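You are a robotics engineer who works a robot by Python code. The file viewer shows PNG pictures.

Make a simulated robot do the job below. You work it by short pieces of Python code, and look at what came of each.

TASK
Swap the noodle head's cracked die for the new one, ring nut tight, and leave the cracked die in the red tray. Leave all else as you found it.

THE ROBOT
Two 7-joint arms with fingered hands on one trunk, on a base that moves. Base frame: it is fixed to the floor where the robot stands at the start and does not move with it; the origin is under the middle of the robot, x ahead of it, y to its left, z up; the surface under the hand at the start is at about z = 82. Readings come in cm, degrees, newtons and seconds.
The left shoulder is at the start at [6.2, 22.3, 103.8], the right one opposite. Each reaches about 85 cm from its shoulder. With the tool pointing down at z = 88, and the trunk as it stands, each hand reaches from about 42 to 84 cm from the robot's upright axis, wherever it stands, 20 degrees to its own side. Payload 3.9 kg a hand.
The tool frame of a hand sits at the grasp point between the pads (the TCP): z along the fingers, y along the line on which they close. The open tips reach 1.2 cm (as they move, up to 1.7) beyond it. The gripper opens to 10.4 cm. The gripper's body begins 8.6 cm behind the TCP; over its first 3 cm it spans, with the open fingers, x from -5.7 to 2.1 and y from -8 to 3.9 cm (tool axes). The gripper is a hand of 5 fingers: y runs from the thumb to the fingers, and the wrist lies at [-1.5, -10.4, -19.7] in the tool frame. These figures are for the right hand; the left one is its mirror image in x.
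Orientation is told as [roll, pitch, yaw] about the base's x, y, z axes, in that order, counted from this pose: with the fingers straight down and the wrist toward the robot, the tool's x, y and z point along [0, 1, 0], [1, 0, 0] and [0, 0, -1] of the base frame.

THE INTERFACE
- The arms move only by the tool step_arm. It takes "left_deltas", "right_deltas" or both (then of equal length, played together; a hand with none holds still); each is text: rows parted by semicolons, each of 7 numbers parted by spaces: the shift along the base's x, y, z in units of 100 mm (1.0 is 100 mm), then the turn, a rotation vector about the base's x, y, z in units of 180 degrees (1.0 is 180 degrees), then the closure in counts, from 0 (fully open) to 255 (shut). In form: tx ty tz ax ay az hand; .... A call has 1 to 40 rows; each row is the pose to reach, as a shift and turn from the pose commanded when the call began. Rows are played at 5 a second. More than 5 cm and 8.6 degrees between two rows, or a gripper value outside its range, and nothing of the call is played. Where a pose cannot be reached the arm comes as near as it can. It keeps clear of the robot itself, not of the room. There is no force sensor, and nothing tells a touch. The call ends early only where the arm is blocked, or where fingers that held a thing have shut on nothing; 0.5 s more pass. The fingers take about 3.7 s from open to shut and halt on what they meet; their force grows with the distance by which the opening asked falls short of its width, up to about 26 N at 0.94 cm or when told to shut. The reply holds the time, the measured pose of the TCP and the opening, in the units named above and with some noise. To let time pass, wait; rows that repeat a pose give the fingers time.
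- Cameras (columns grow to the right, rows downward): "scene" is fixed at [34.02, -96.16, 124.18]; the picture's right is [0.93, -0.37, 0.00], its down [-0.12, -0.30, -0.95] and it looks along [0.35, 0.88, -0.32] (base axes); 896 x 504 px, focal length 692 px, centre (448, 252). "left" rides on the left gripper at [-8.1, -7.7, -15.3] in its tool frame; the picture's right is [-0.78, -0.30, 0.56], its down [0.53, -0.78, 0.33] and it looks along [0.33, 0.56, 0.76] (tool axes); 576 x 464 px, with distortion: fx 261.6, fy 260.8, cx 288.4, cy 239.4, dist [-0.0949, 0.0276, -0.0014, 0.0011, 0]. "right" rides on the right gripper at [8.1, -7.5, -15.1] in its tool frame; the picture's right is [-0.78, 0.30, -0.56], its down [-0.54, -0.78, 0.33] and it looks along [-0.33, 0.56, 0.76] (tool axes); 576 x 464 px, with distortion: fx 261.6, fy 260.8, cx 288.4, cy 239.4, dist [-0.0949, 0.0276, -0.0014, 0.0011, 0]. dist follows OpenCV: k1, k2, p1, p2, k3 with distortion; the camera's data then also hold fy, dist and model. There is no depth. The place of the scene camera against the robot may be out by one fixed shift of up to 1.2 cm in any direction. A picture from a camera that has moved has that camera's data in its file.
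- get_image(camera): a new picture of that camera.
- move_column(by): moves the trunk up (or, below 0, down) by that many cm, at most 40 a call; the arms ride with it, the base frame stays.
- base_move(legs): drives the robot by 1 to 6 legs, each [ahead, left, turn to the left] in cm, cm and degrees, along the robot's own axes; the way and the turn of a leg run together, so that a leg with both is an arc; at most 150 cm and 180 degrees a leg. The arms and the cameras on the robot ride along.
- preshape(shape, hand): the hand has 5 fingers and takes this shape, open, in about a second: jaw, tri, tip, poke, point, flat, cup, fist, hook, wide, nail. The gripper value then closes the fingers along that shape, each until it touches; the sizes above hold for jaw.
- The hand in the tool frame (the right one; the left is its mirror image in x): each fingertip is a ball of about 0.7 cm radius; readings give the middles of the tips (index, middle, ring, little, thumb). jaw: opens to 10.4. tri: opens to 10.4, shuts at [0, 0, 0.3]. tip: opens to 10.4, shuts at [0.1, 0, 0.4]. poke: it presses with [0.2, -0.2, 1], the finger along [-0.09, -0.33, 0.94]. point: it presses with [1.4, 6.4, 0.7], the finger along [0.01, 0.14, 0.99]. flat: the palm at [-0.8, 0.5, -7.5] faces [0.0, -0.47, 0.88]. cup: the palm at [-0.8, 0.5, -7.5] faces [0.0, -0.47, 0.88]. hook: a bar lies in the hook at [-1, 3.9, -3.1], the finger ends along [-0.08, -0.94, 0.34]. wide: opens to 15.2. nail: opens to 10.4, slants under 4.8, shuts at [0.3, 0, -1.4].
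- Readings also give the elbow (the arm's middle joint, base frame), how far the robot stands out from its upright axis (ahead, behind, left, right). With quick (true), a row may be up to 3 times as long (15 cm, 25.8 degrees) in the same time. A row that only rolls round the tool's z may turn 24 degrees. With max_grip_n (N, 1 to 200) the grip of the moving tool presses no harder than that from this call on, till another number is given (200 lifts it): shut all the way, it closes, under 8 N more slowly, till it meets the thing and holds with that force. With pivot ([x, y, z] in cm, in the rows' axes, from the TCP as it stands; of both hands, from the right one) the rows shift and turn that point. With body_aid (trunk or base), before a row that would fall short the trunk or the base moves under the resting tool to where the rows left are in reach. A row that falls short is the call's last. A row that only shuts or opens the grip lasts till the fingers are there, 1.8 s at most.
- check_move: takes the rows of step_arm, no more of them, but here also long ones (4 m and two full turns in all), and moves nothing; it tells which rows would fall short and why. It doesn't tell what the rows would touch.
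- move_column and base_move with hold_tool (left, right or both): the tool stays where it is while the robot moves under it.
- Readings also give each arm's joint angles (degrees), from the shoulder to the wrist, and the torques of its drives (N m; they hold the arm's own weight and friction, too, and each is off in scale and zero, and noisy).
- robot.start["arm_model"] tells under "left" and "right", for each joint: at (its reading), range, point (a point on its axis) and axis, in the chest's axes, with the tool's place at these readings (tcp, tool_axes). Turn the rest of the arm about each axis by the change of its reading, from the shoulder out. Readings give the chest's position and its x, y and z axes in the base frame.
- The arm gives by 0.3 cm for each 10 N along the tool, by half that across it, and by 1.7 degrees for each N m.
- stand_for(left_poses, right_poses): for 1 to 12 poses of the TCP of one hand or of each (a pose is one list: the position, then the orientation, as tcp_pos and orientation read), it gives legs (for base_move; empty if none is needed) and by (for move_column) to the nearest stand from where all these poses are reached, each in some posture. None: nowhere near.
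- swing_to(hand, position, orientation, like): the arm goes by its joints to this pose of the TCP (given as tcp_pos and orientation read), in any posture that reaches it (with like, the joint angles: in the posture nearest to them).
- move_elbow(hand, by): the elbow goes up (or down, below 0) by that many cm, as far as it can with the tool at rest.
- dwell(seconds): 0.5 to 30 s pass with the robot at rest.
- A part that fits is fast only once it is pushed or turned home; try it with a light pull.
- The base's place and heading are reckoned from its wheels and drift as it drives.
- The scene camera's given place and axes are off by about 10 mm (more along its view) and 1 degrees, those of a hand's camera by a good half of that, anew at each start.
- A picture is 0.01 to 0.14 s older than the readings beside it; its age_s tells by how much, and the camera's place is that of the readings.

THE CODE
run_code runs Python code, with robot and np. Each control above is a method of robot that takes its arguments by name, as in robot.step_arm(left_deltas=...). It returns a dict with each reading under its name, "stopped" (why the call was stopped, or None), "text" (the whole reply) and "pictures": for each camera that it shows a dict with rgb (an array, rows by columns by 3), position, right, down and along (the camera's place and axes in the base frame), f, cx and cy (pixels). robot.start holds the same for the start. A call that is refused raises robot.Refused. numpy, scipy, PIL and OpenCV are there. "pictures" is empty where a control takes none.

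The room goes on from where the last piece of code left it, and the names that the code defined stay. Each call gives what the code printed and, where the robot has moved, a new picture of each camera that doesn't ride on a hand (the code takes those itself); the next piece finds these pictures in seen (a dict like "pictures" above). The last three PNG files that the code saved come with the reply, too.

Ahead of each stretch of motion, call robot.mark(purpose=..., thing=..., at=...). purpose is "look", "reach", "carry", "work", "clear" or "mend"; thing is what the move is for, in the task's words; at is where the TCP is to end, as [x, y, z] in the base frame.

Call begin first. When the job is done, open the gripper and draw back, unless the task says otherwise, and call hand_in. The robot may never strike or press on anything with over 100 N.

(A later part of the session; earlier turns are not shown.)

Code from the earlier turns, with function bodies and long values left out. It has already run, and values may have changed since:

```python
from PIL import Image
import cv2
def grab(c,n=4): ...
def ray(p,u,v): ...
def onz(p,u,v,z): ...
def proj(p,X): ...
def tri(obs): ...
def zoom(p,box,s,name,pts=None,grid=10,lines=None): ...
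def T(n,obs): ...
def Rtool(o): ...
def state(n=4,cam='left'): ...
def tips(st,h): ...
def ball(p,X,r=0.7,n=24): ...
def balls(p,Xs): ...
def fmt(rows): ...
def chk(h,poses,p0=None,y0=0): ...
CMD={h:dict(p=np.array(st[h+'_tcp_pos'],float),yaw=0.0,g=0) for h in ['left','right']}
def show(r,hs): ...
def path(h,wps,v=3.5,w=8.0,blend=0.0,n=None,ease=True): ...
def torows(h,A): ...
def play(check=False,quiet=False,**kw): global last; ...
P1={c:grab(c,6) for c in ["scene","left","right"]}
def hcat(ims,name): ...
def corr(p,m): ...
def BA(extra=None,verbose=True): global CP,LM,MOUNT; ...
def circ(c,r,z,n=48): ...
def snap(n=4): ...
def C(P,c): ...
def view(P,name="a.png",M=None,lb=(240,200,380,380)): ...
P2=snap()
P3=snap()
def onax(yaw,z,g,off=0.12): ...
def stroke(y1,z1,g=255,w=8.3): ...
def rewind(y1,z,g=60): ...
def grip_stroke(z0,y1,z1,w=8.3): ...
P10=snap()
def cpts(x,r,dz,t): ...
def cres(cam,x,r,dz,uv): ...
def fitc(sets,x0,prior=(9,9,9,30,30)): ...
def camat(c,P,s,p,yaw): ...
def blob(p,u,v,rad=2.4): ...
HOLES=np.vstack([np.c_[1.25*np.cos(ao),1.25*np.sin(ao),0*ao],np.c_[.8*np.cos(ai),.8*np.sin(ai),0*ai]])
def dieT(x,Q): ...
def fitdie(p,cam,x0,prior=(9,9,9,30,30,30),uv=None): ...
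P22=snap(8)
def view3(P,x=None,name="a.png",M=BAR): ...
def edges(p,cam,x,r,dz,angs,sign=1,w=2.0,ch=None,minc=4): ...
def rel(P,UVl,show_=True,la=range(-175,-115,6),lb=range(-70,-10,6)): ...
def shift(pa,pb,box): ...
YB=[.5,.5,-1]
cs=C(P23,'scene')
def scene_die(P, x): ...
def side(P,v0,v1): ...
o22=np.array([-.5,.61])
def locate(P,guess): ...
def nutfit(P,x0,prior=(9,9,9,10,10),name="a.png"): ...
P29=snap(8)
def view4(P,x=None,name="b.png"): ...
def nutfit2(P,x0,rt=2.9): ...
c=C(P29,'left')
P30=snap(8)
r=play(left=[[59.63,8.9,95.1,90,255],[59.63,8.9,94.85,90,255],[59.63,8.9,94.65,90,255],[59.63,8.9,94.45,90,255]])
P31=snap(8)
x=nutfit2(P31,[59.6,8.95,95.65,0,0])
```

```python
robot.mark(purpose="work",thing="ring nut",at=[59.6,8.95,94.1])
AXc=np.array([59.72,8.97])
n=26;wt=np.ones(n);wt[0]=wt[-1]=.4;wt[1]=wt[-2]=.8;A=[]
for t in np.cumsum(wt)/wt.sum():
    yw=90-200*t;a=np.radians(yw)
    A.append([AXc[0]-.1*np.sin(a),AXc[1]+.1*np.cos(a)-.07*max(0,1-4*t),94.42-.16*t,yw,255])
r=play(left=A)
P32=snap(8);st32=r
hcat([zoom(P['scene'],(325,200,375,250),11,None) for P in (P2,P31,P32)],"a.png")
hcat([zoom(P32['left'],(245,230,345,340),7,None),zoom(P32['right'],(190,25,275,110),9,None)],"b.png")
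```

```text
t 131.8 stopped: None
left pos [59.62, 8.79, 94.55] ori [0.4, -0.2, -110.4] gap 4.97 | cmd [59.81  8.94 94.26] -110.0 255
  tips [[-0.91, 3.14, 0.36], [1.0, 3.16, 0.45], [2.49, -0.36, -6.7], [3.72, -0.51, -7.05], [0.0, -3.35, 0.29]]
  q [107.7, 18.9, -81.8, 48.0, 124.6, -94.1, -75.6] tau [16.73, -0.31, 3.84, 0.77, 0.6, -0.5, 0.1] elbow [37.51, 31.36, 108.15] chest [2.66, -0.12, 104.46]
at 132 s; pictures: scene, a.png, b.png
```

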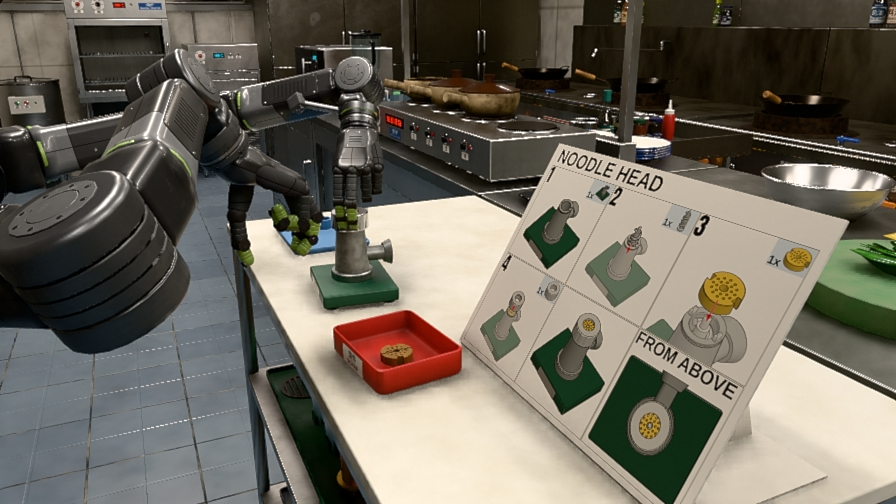

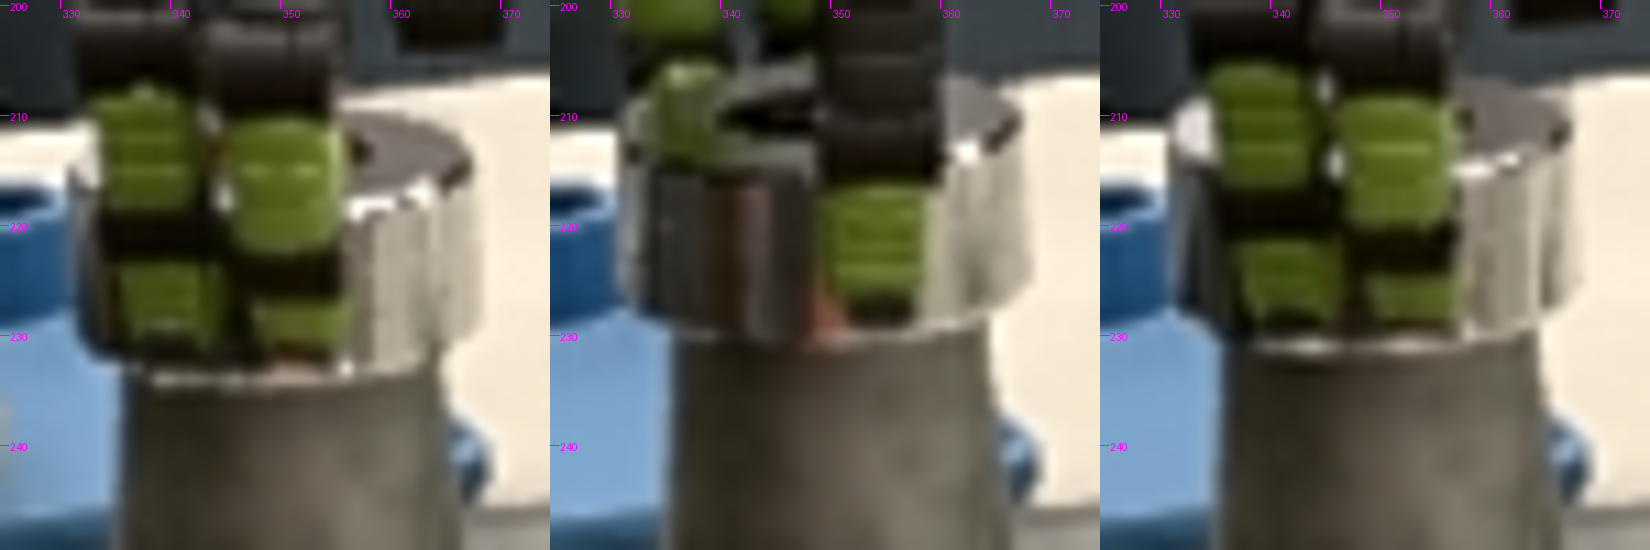

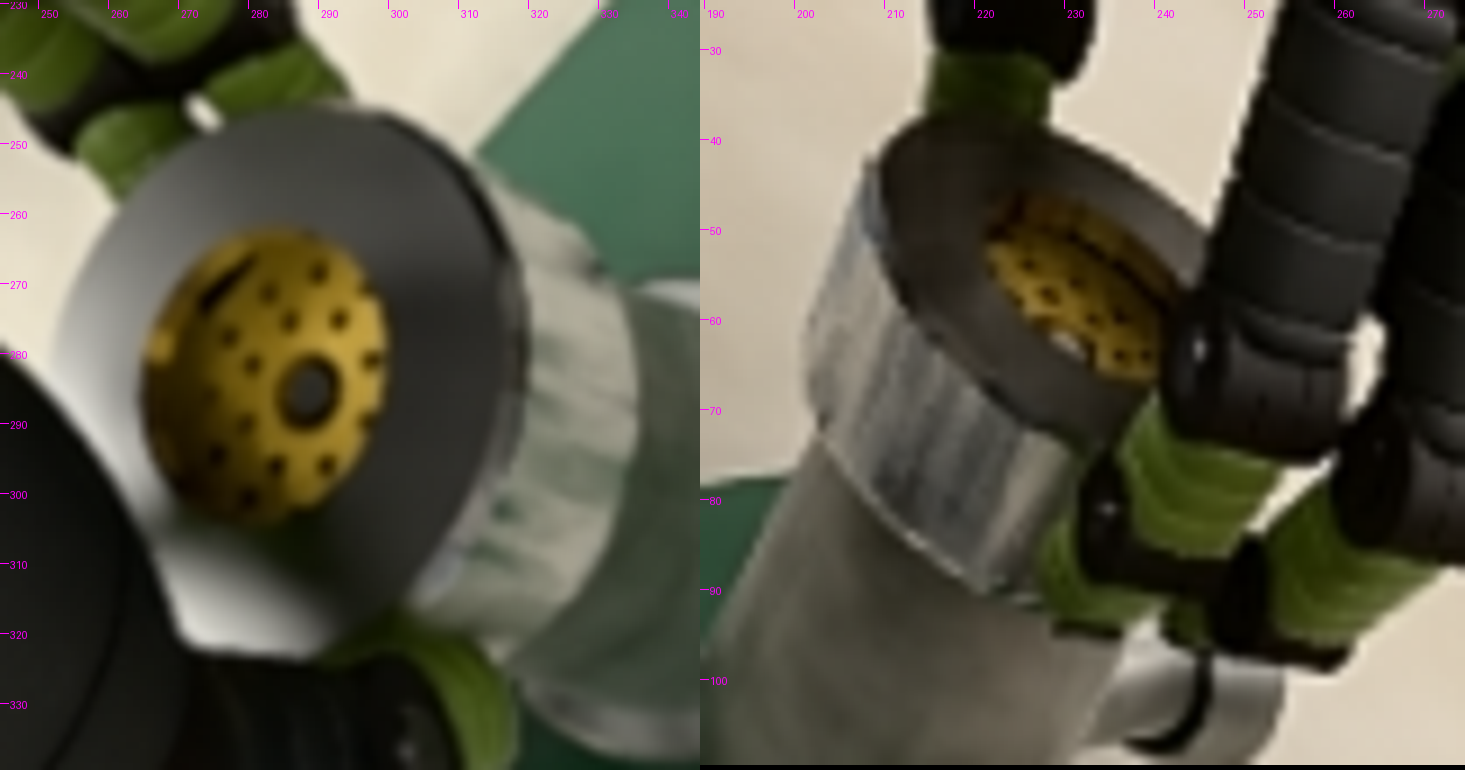

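```python
def nutz(P,z0):
    cr=dict(C(P22,'right'));o=o22+shift(P22['right'],P['right'],(175,108,240,150));cr['cx']+=o[0];cr['cy']+=o[1]
    x=np.array([59.62,8.98,z0,0,0])
    for w in(1.6,1.1):
        e1=edges(P['right'],cr,x,1.49,0,range(150,280,6),-1,w,YB,minc=1)
        x,sd,e=fitc([(cr,1.49,0,e1)],x,(1e-3,1e-3,9,1e-3,1e-3))
    return round(x[2],3),len(e1),round(e,2)
print(nutz(P31,95.6),nutz(P32,95.5))
AXc=np.array([59.68,8.97])
def onax(yaw,z,g,off=0.0): return [*AXc,z,yaw,g]
PS=[]
z=94.35;zt=95.4
for k in range(2):
    r=play(left=rewind(90,z,66),quiet=True)
    if r['stopped']:break
    r=play(left=grip_stroke(z+.02,-110,z-.14,w=10))
    P=snap(6);PS.append(P);h=nutz(P,zt);print('height',h)
    if r['stopped'] or abs(h[0]-zt)>.09:break
    z-=.11;zt=h[0]-.11
hcat([zoom(P['scene'],(325,200,375,250),9,None) for P in [P2,P32]+PS],"a.png")
hcat([zoom(PS[-1]['left'],(245,230,345,340),7,None),zoom(PS[-1]['right'],(190,25,275,110),9,None)],"b.png")
```

```text
(np.float64(95.64), 16, np.float64(0.25)) (np.float64(95.503), 19, np.float64(0.38))
t 142.3 stopped: None
left pos [59.64, 8.75, 94.27] ori [0.0, -0.4, -109.9] gap 5.02 | cmd [59.68  8.97 94.21] -110.0 255
  tips [[-0.78, 3.22, 0.42], [0.88, 3.2, 0.36], [2.53, -0.35, -6.58], [3.76, -0.54, -7.0], [0.13, -3.35, 0.28]]
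  q [108.3, 19.4, -83.7, 48.7, 126.4, -93.0, -75.5] tau [16.67, -0.42, 4.69, 0.73, 0.79, -0.91, 0.15] elbow [37.52, 31.35, 108.28] chest [2.66, -0.1, 104.46]
height (np.float64(95.402), 15, np.float64(0.25))
t 153.2 stopped: None
left pos [59.68, 8.95, 94.14] ori [0.3, -0.2, -110.2] gap 5.03 | cmd [59.68  8.97 94.1 ] -110.0 255
  tips [[-0.81, 3.34, 0.33], [0.92, 3.17, 0.44], [2.47, -0.53, -6.58], [3.67, -0.57, -7.1], [0.01, -3.48, 0.31]]
  q [107.9, 19.6, -83.3, 49.1, 125.9, -93.0, -75.7] tau [18.81, 0.04, 5.86, 0.8, 1.14, -0.82, 0.14] elbow [37.37, 31.25, 108.24] chest [2.6, -0.17, 104.57]
height (np.float64(95.245), 20, np.float64(0.37))
at 153 s; pictures: scene, a.png, b.png
```

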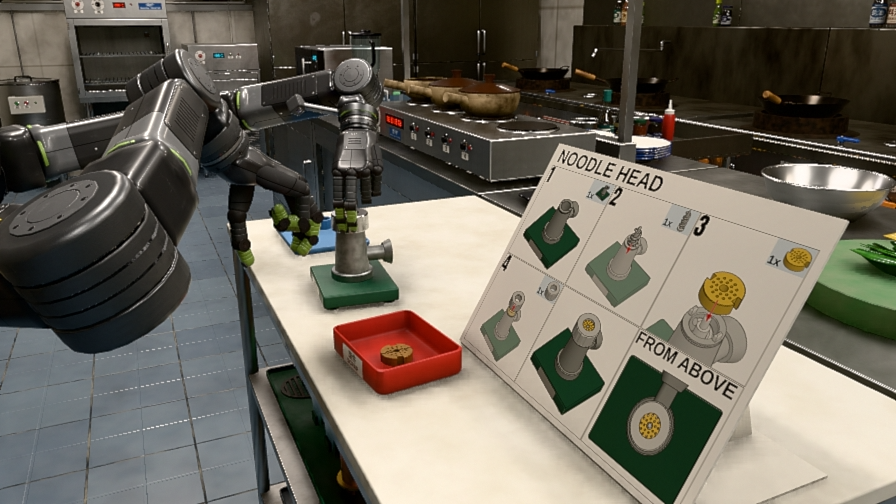

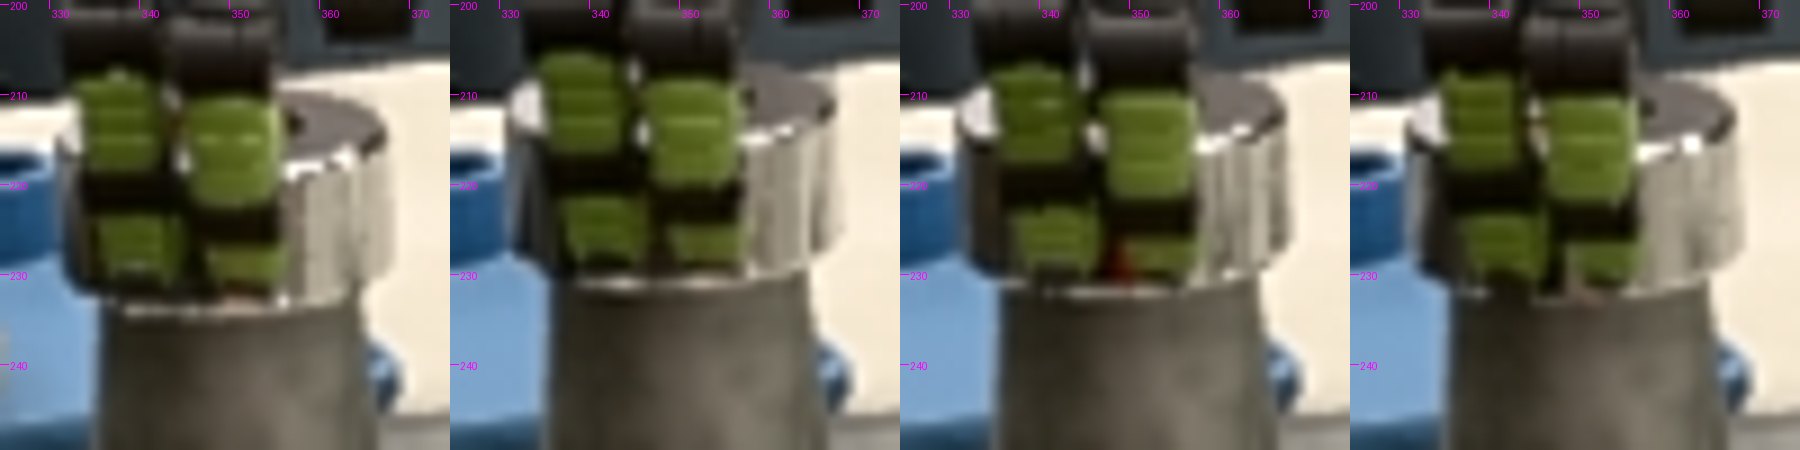

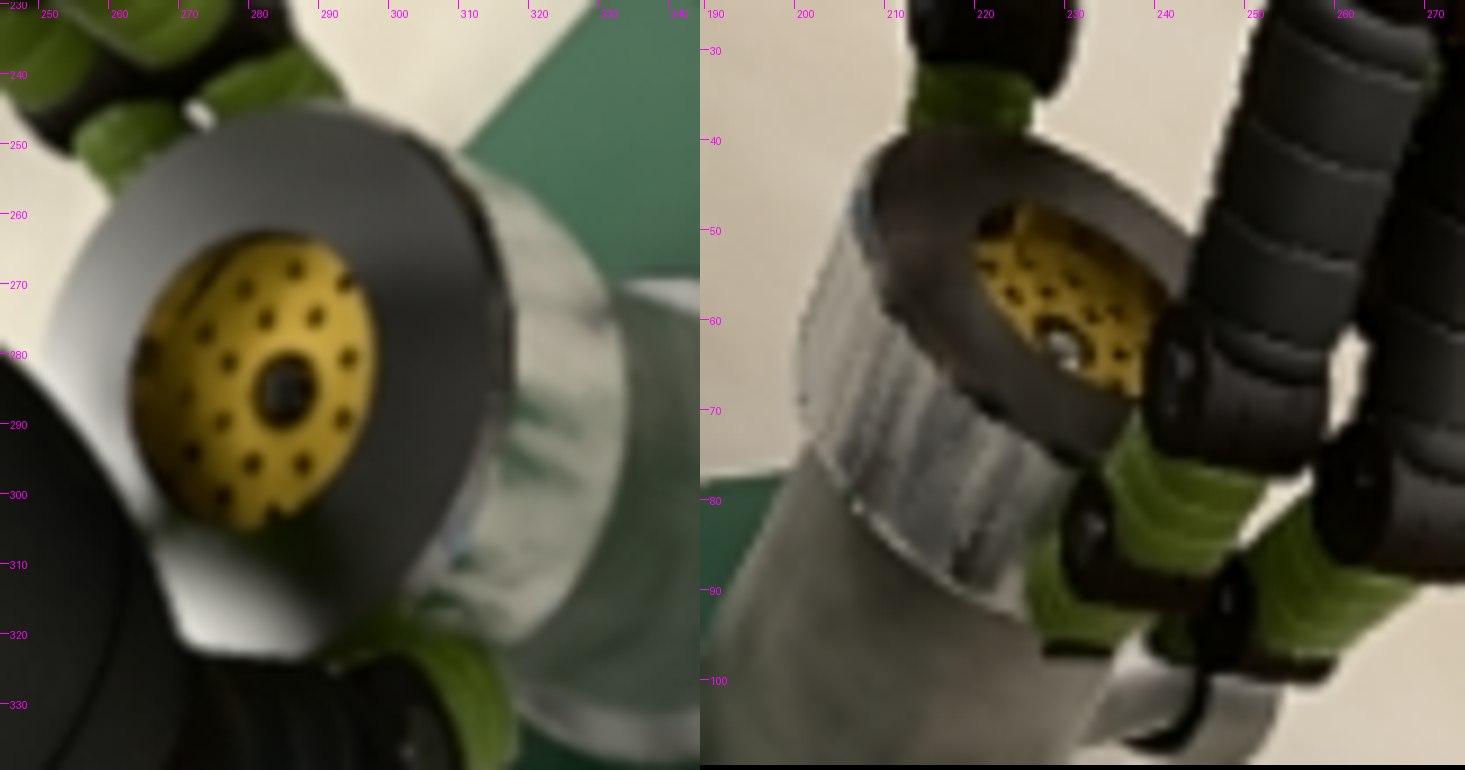

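```python
z=94.2;zt=95.16
for k in range(2):
    r=play(left=rewind(90,z,66),quiet=True)
    if r['stopped']:break
    r=play(left=grip_stroke(z+.02,-110,z-.14,w=10),max_grip_n=200)
    P=snap(6);PS.append(P);h=nutz(P,zt);print('height',h)
    if r['stopped'] or abs(h[0]-zt)>.09 or abs(r['left_orientation'][2]+110)>1:break
    z-=.11;zt=h[0]-.11
hcat([zoom(P['scene'],(325,200,375,250),9,None) for P in [P2]+PS[-3:]],"a.png")
hcat([zoom(PS[-1]['left'],(245,230,345,340),7,None),zoom(PS[-1]['right'],(190,25,275,110),9,None)],"b.png")
```

```text
t 163.7 stopped: None
left pos [59.65, 8.89, 94.22] ori [0.5, -0.3, -109.9] gap 4.51 | cmd [59.68  8.97 94.06] -110.0 255
  tips [[-0.83, 3.2, 0.43], [0.96, 3.13, 0.36], [2.52, -0.53, -6.58], [3.72, -0.61, -7.09], [0.1, -3.4, 0.28]]
  q [109.0, 19.9, -85.7, 49.4, 128.0, -91.8, -76.1] tau [17.28, -0.7, 5.19, 0.67, 1.18, -0.79, 0.14] elbow [37.46, 31.8, 108.47] chest [2.73, -0.15, 104.51]
height (np.float64(95.133), 20, np.float64(0.23))
t 174.7 stopped: None
left pos [59.6, 9.0, 94.04] ori [0.2, -0.4, -109.9] gap 4.5 | cmd [59.68  8.97 93.95] -110.0 255
  tips [[-0.89, 3.22, 0.34], [0.82, 3.17, 0.42], [2.49, -0.54, -6.59], [3.74, -0.47, -7.07], [0.11, -3.28, 0.37]]
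  q [108.1, 19.9, -83.9, 49.4, 126.5, -92.6, -75.6] tau [17.2, -0.25, 5.39, 0.82, 1.04, -0.94, 0.19] elbow [37.58, 31.65, 108.24] chest [2.68, -0.07, 104.48]
height (np.float64(95.056), 18, np.float64(0.2))
at 175 s; pictures: scene, a.png, b.png
```

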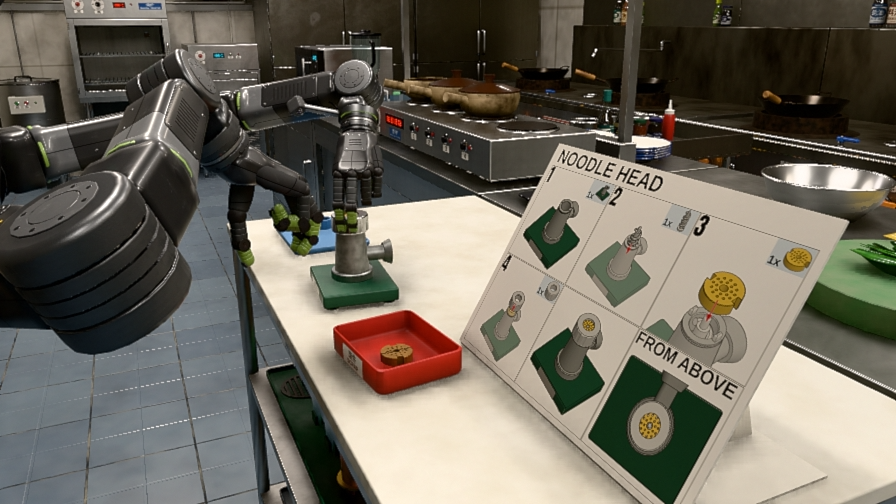

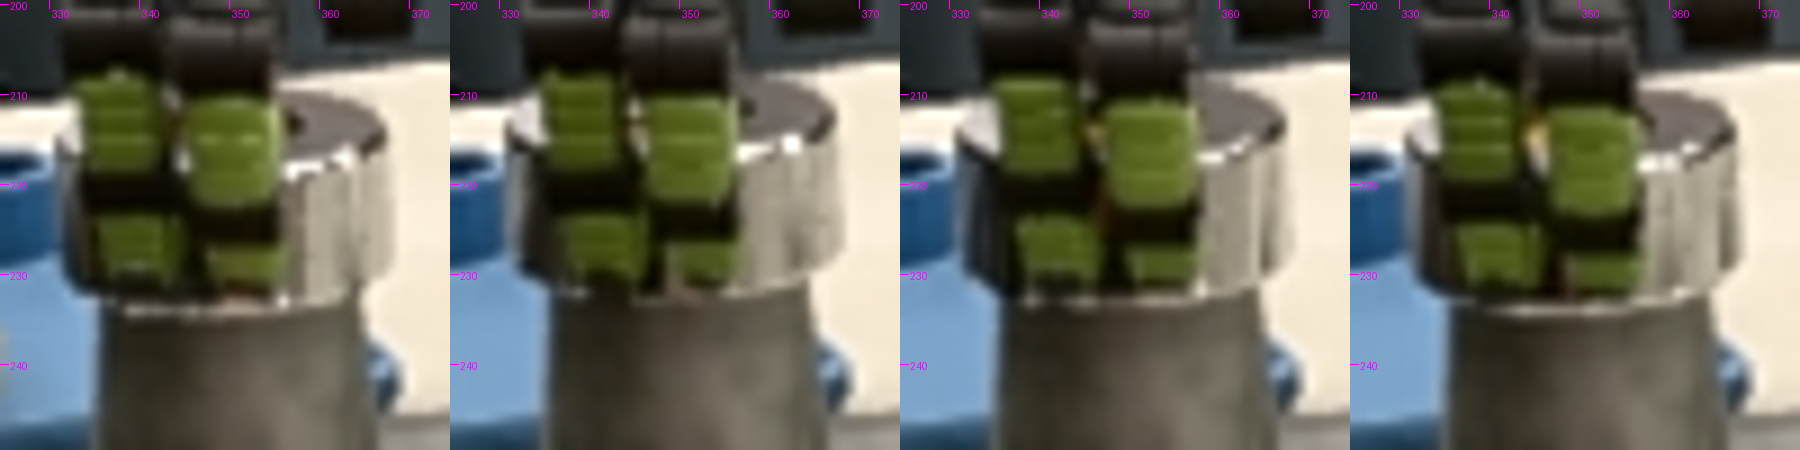

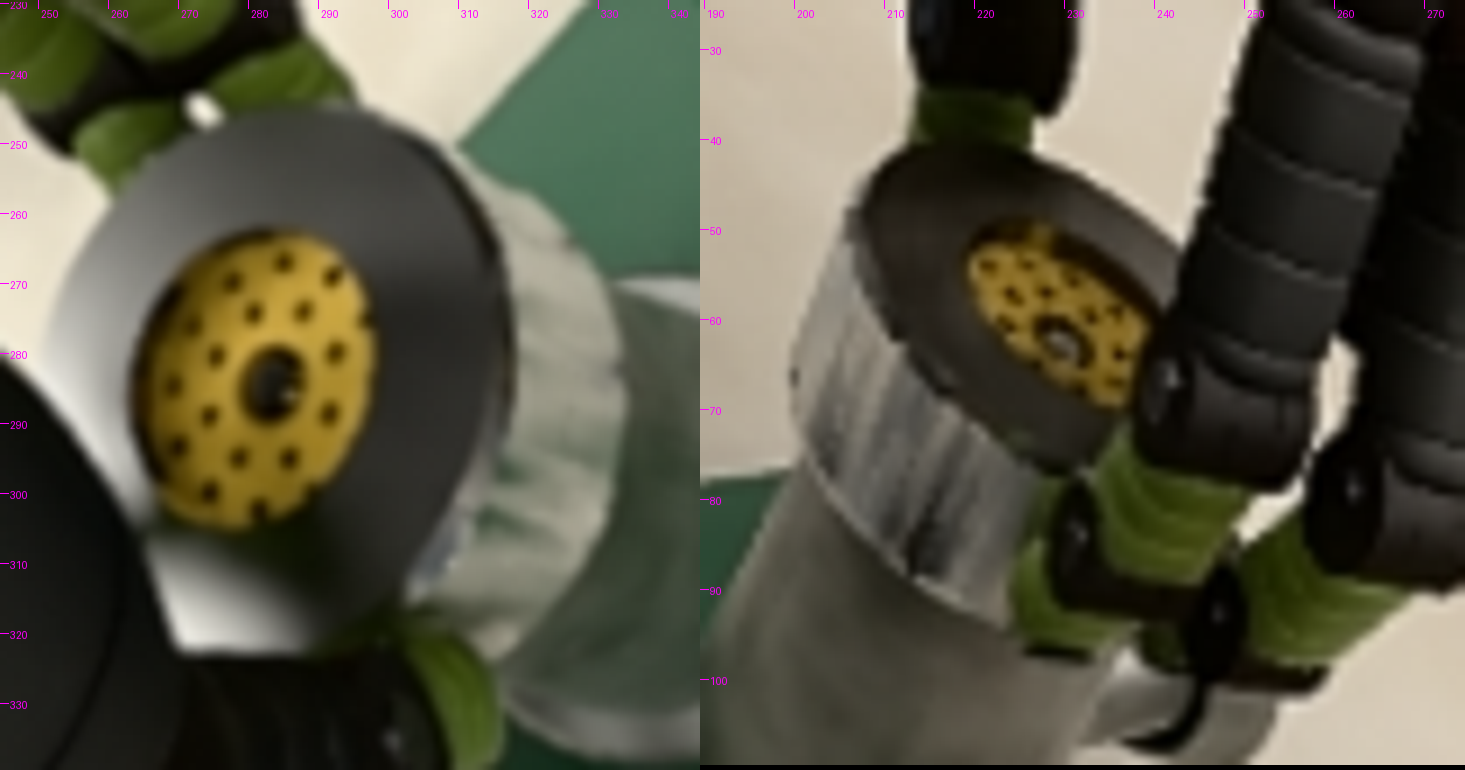

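```python
def sig(r):
    P=snap(3);t=np.array(r['left_fingertips'])
    b1=shift(P22['right'],P['right'],(128,82,150,110));b2=shift(P22['right'],P['right'],(188,165,215,190))
    print('cmd',CMD['left']['yaw'],'ori',r['left_orientation'],'pos',r['left_tcp_pos'],'tipx',t[[0,1,4],0],'tau',r['left_joint torques'],'base',b1,b2,r['stopped'])
    return P,np.linalg.norm(b1-b2)
z=94.08
r=play(left=rewind(60,z,66),quiet=True)
r=play(left=grip_stroke(z+.02,5,z-.05,w=8),quiet=True)
P,b=sig(r);PT=[P];tau0=r['left_joint torques'][6]
for k in range(4):
    if r['stopped'] or b>.6 or abs(r['left_joint torques'][6]-.07)>.25 or r['left_orientation'][2]-CMD['left']['yaw']>.8: break
    y0=CMD['left']['yaw']
    r=play(left=[onax(y0-6,z-.05,255),onax(y0-12,z-.05,255)],quiet=True)
    P,b=sig(r);PT.append(P)
hcat([zoom(P['scene'],(325,200,375,250),7,None) for P in PT],"a.png")
hcat([zoom(P['left'],(255,230,345,340),4,None) for P in PT],"b.png")
```

```text
cmd 5.0 ori [0.1, 0.0, 4.8] pos [59.45, 9.12, 94.11] tipx [-0.73  0.9   0.02] tau [13.56, -1.1, 6.7, -2.62, -0.44, 0.9, 0.13] base [0.32 0.53] [0.26 0.19] None
cmd -7.0 ori [-0.1, 0.2, -6.9] pos [59.48, 9.13, 94.12] tipx [-0.73  0.9   0.02] tau [14.27, -2.09, 7.61, -1.5, -0.14, 0.93, 0.11] base [0.19 0.61] [0.41 0.32] None
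cmd -19.0 ori [0.0, 0.0, -19.0] pos [59.49, 9.13, 94.11] tipx [-0.73  0.9   0.02] tau [13.93, -1.61, 7.4, -0.62, 0.29, 0.74, 0.1] base [-0.03  0.43] [-0.    0.22] None
cmd -31.0 ori [0.2, -0.1, -30.9] pos [59.68, 9.04, 94.18] tipx [-0.73  0.9  -0.14] tau [14.16, -2.01, 7.72, -0.87, 0.47, 0.91, 0.07] base [-0.    0.47] [0.09 0.27] None
cmd -43.0 ori [0.4, -0.2, -43.0] pos [59.71, 9.0, 94.17] tipx [-0.73  0.9  -0.14] tau [14.62, -2.33, 7.85, 0.15, 0.87, 0.86, 0.09] base [0.   0.29] [0.28 0.37] None
at 186 s; pictures: scene, a.png, b.png
```

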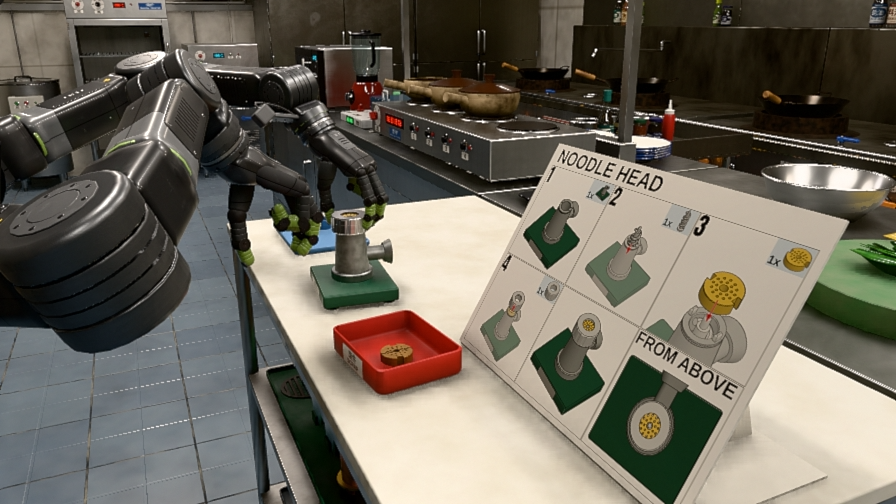

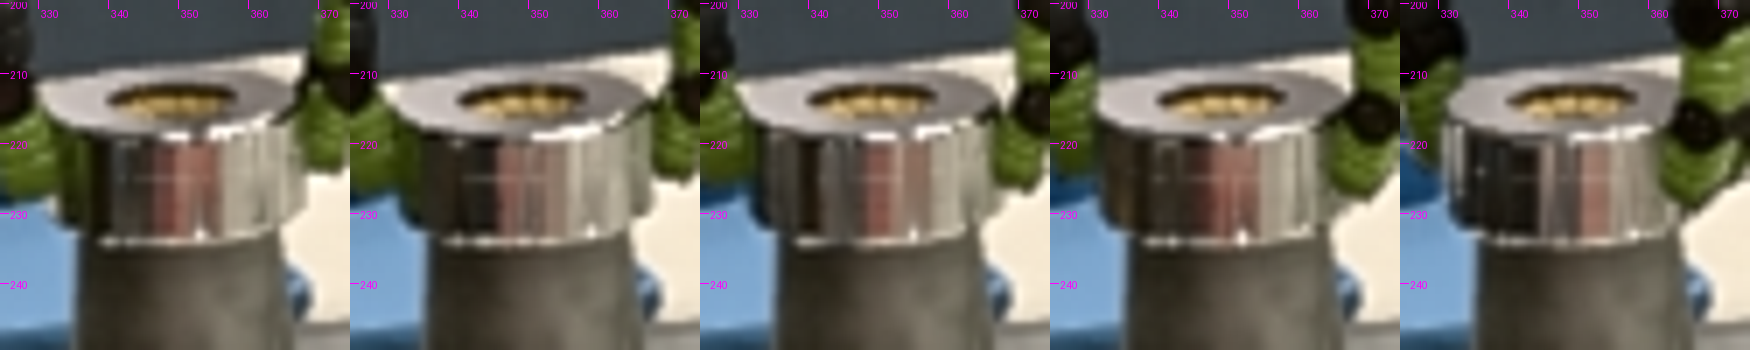

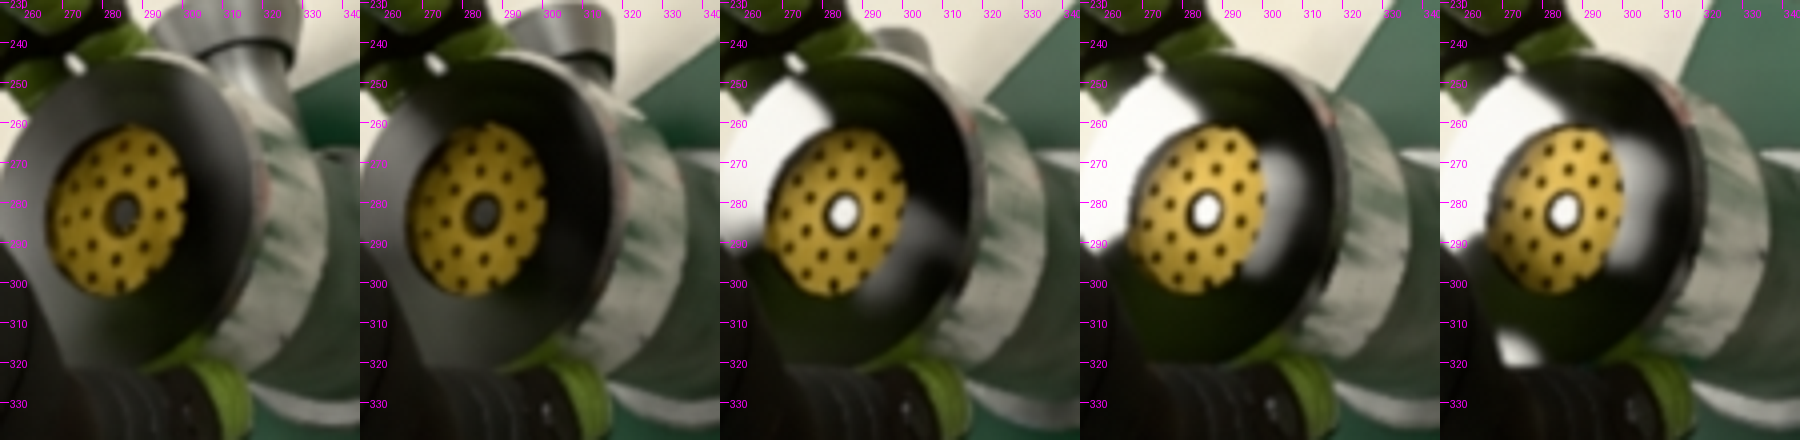

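```python
PT=PT[-1:]
for k in range(4):
    y0=CMD['left']['yaw']
    r=play(left=[onax(y0-8,z-.06,255),onax(y0-16,z-.06,255)],quiet=True)
    P,b=sig(r);PT.append(P)
    if r['stopped'] or b>.8 or abs(r['left_joint torques'][6]-.1)>.2 or r['left_orientation'][2]-CMD['left']['yaw']>.7: break
hcat([zoom(P['scene'],(325,200,375,250),7,None) for P in PT],"a.png")
hcat([zoom(P['left'],(255,230,345,340),4,None) for P in PT],"b.png")
hcat([zoom(P['right'],(192,35,262,105),5,None) for P in PT],"c.png")
```

```text
cmd -59.0 ori [0.2, -0.4, -58.4] pos [59.78, 9.09, 94.1] tipx [-0.65  0.98 -0.34] tau [15.2, -3.09, 7.71, 2.38, 1.76, 0.12, 0.06] base [0.04 0.17] [0.35 0.55] None
cmd -75.0 ori [0.4, -0.1, -73.7] pos [59.96, 9.08, 94.12] tipx [-0.65  0.96 -0.34] tau [15.89, -2.34, 7.09, 3.45, 2.05, -1.09, -0.03] base [-0.41 -0.42] [-0.05  0.19] None
at 187 s; pictures: scene, a.png, b.png, c.png
```

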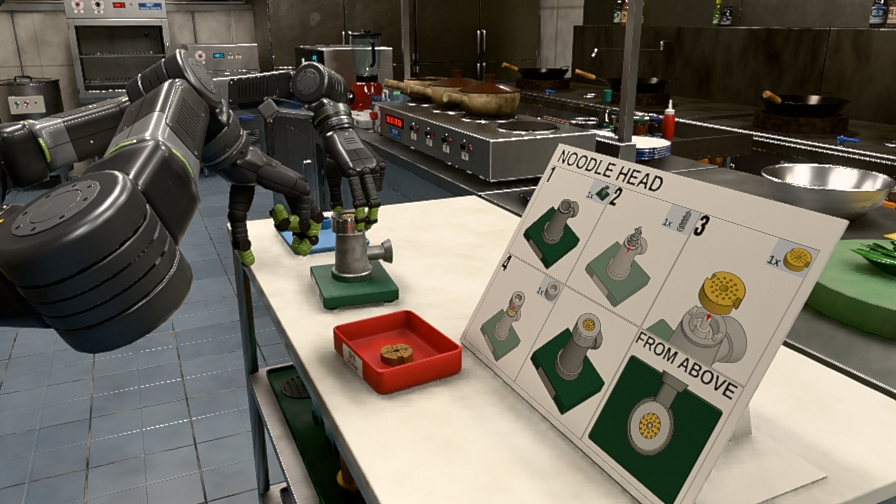

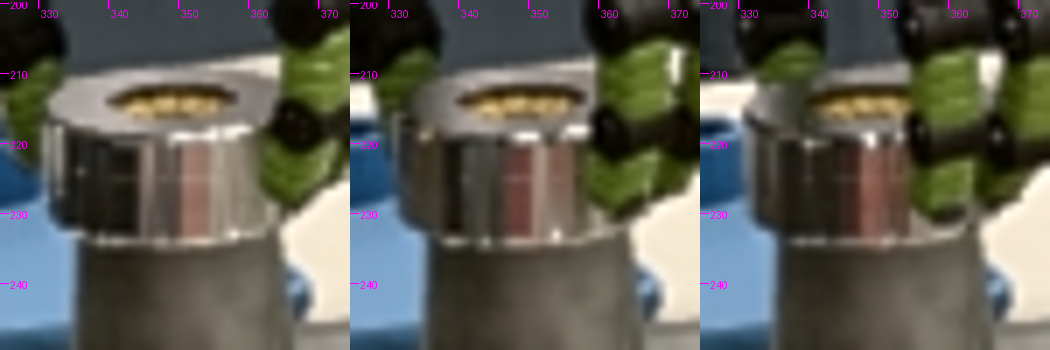

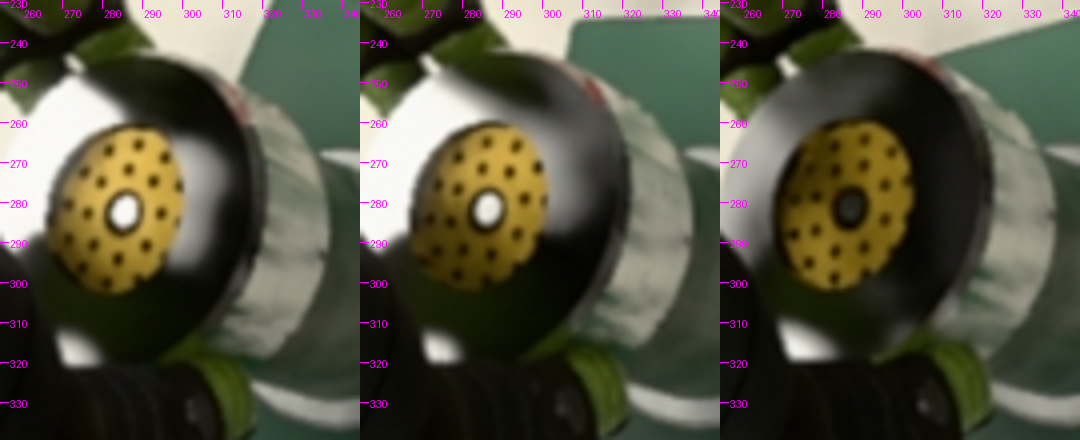

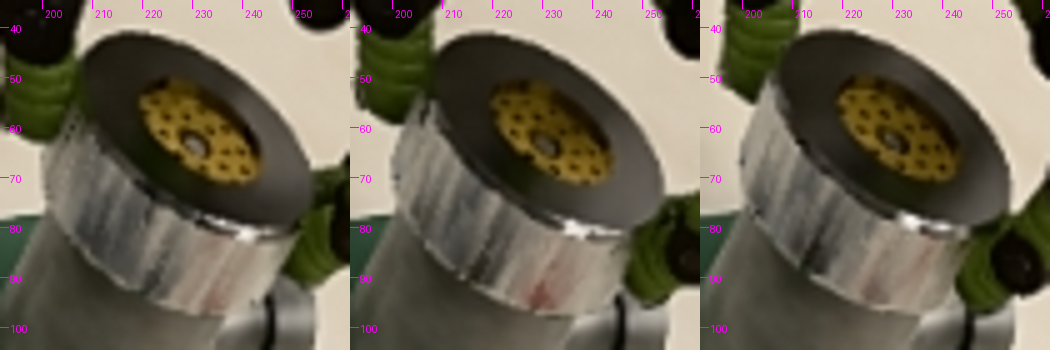

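```python
def unwrap(P):
    cr=dict(C(P22,'right'));o=o22+shift(P22['right'],P['right'],(175,108,240,150));cr['cx']+=o[0];cr['cy']+=o[1]
    a=np.radians(np.arange(140,290,.125));zz=np.linspace(95.0,92.4,90)
    X=np.stack(np.broadcast_arrays(59.62+2.93*np.cos(a)[None],8.98+2.93*np.sin(a)[None],zz[:,None]),-1)
    uv=proj(cr,X.reshape(-1,3)).reshape(len(zz),len(a),2).astype(np.float32)
    return cv2.remap(P['right']['rgb'],uv[...,0],uv[...,1],cv2.INTER_CUBIC)
y0=CMD['left']['yaw']
r=play(left=[onax(y0-6,z-.06,255),onax(y0-12,z-.06,255)],quiet=True)
P,b=sig(r);PT.append(P)
Image.fromarray(np.vstack([unwrap(P) for P in PT])).save("c.png")
hcat([zoom(P['scene'],(325,200,375,250),7,None) for P in PT],"a.png")
hcat([zoom(P['scene'],(300,200,410,320),7,None,proj(cs,np.array([LM[k] for k in('FL','FR','BL','BR')]))) for P in (P1,PT[-1])],"b.png")
```

```text
cmd -87.0 ori [0.1, -0.2, -85.2] pos [59.59, 9.0, 94.12] tipx [-0.93  1.21 -0.29] tau [17.07, -2.14, 6.6, 1.72, 1.46, -1.05, -0.3] base [-0.01 -0.19] [0.32 0.26] None
at 188 s; pictures: scene, c.png, a.png, b.png
```

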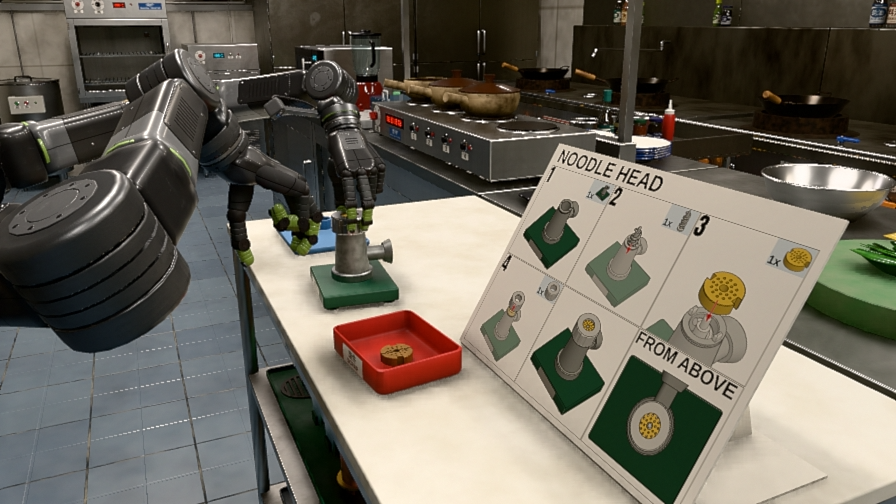

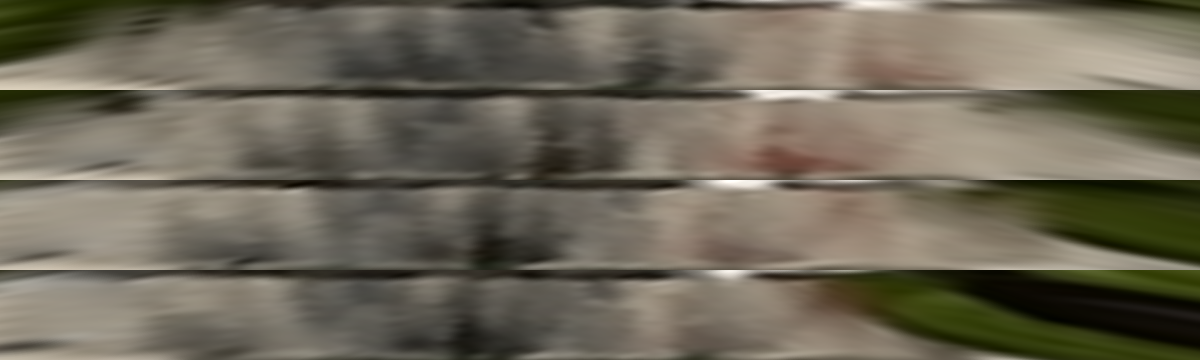

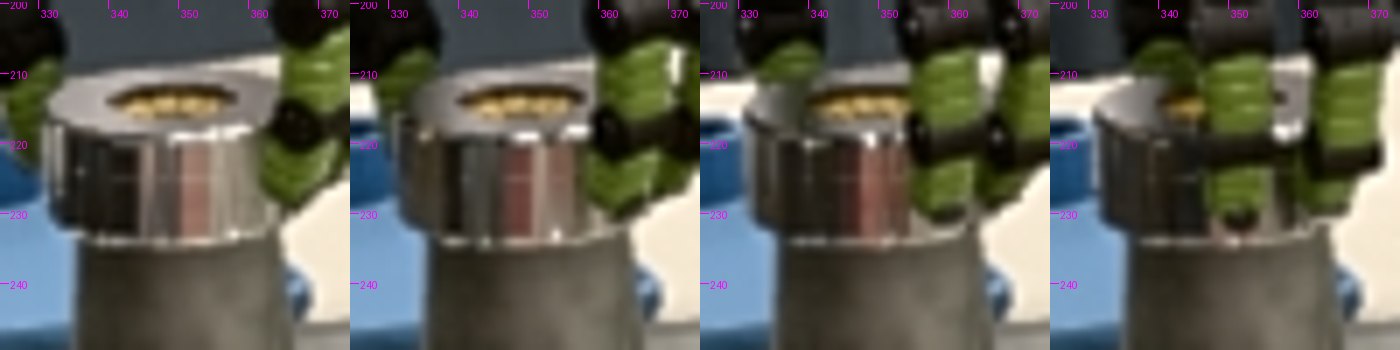

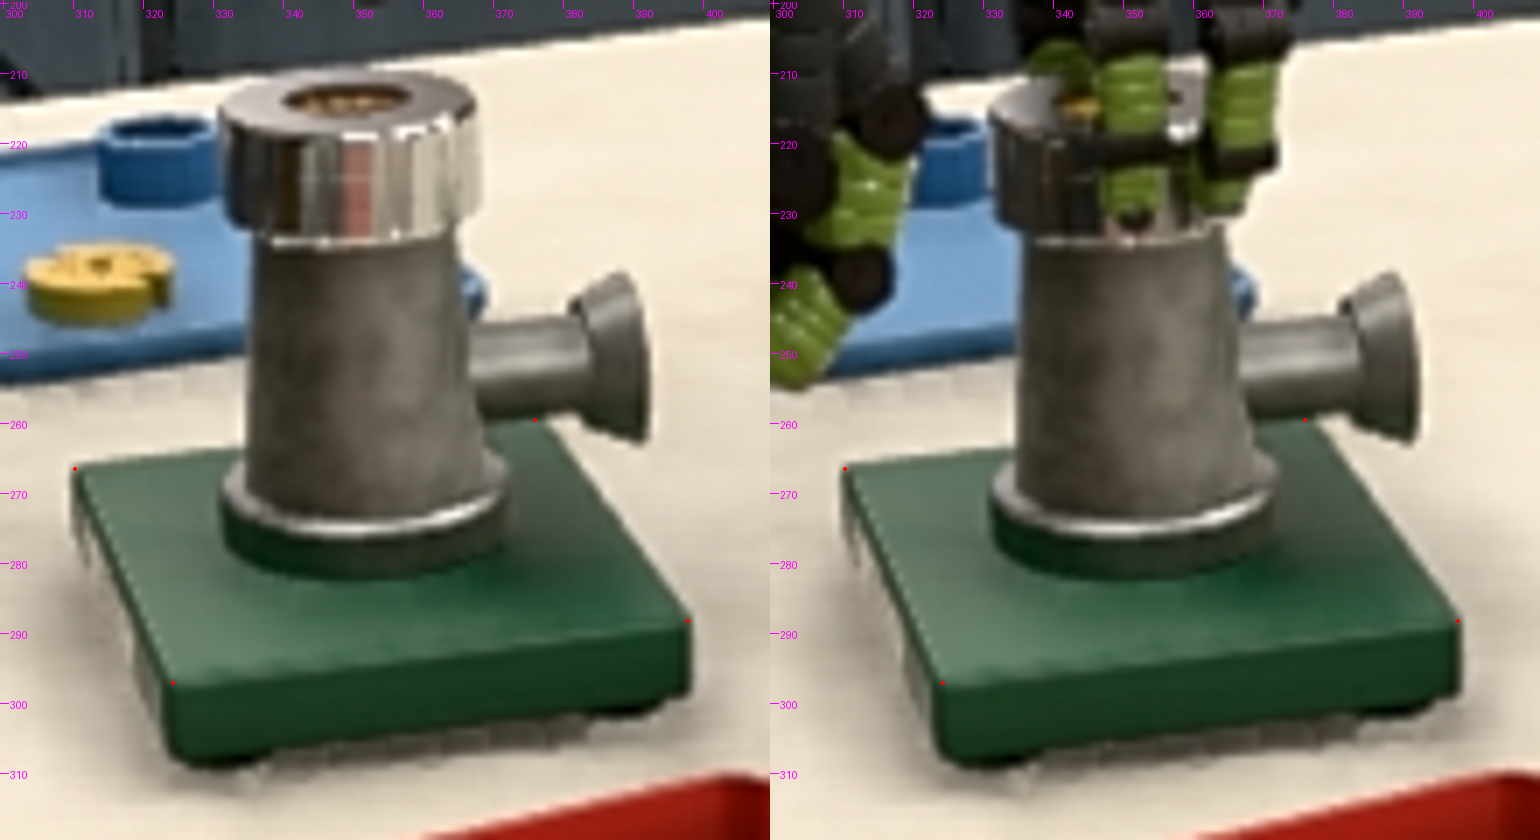

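```python
def unwrap2(P,c,cam,a0,a1,ax=(59.58,8.93),z=(95.1,92.3)):
    a=np.radians(np.arange(a0,a1,.125));zz=np.linspace(*z,90)
    X=np.stack(np.broadcast_arrays(ax[0]+2.93*np.cos(a)[None],ax[1]+2.93*np.sin(a)[None],zz[:,None]),-1)
    uv=proj(cam,X.reshape(-1,3)).reshape(len(zz),len(a),2).astype(np.float32)
    return cv2.remap(P[c]['rgb'],uv[...,0],uv[...,1],cv2.INTER_CUBIC)
Image.fromarray(np.vstack([unwrap2(P,'right',C(P,'right'),135,285) for P in (P1,P2,P3)]+[unwrap2(P,'scene',cs,180,330) for P in (P1,P2,P3,PT[-2],PT[-1])])).save("a.png")
hcat([zoom(P['left'],(275,230,345,335),6,None) for P in (P2,P3,PT[0],PT[-1])],"b.png")
```

```text
at 188 s; pictures: a.png, b.png
```

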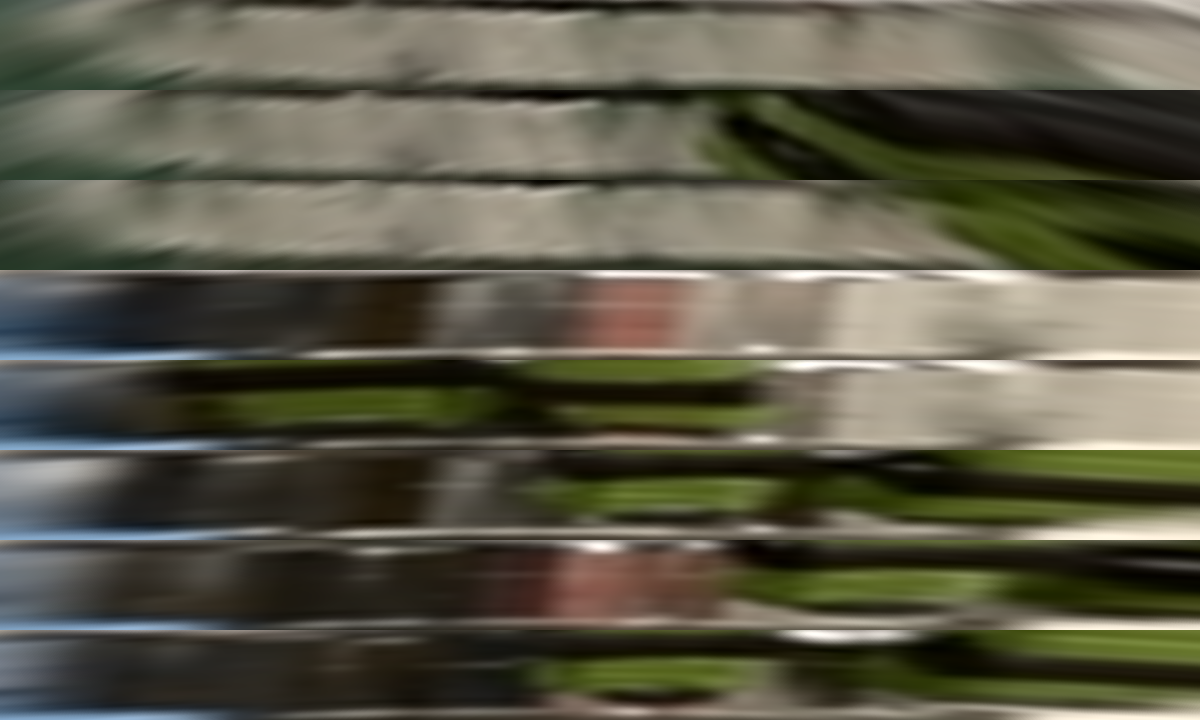

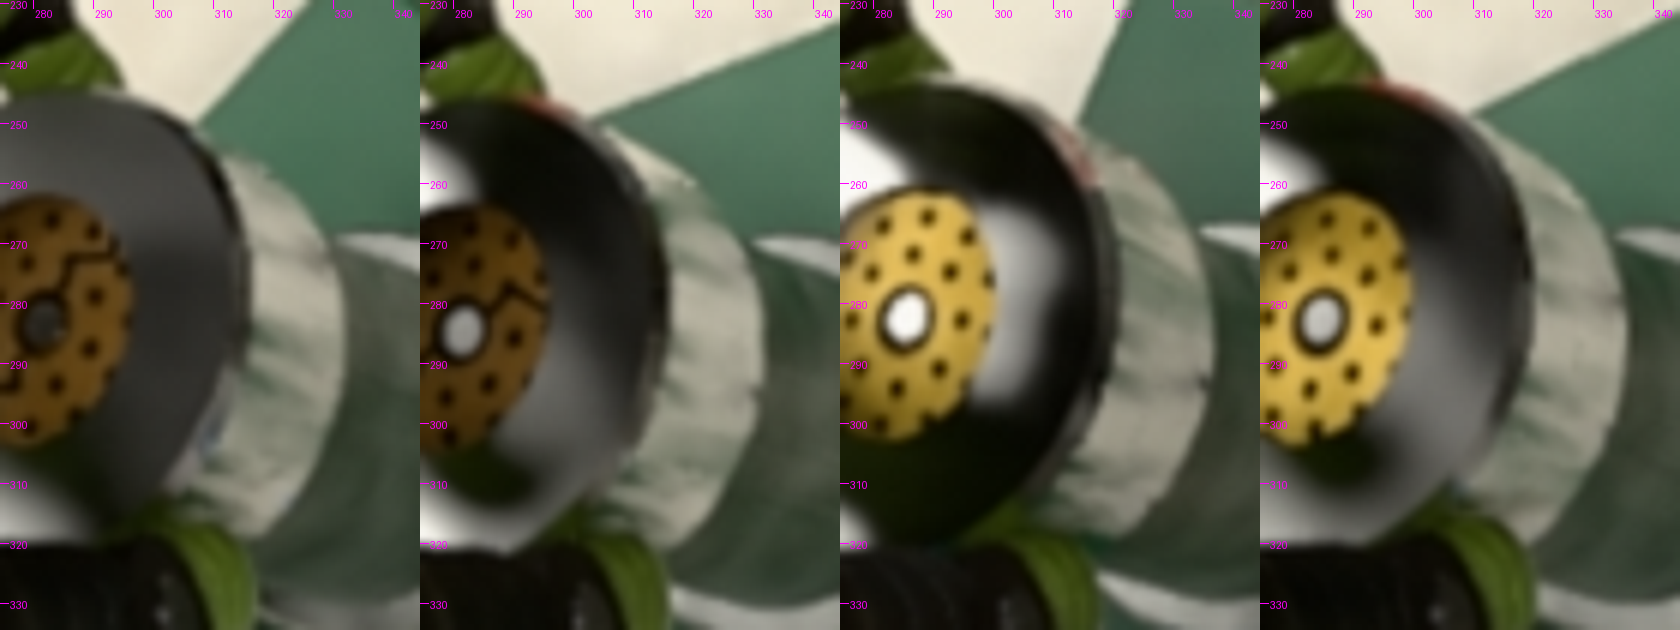

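```python
y0=CMD['left']['yaw']
r=play(left=[onax(y0-4,z-.06,255),onax(y0-8,z-.06,255)],quiet=True)
P,b=sig(r);PT.append(P)
Image.fromarray(np.vstack([unwrap(P) for P in PT])).save("c.png")
hcat([zoom(P['scene'],(325,200,375,250),9,None) for P in [P1]+PT[-3:]],"a.png")
print(nutz(P,95.0))
```

```text
cmd -95.0 ori [0.0, -0.3, -94.0] pos [59.45, 8.95, 94.13] tipx [-0.9   1.   -0.19] tau [16.99, -1.16, 6.4, 0.01, 0.69, 0.07, -0.53] base [ 0.33 -0.05] [0.45 0.34] None
(np.float64(94.962), 22, np.float64(0.24))
at 189 s; pictures: scene, c.png, a.png
```

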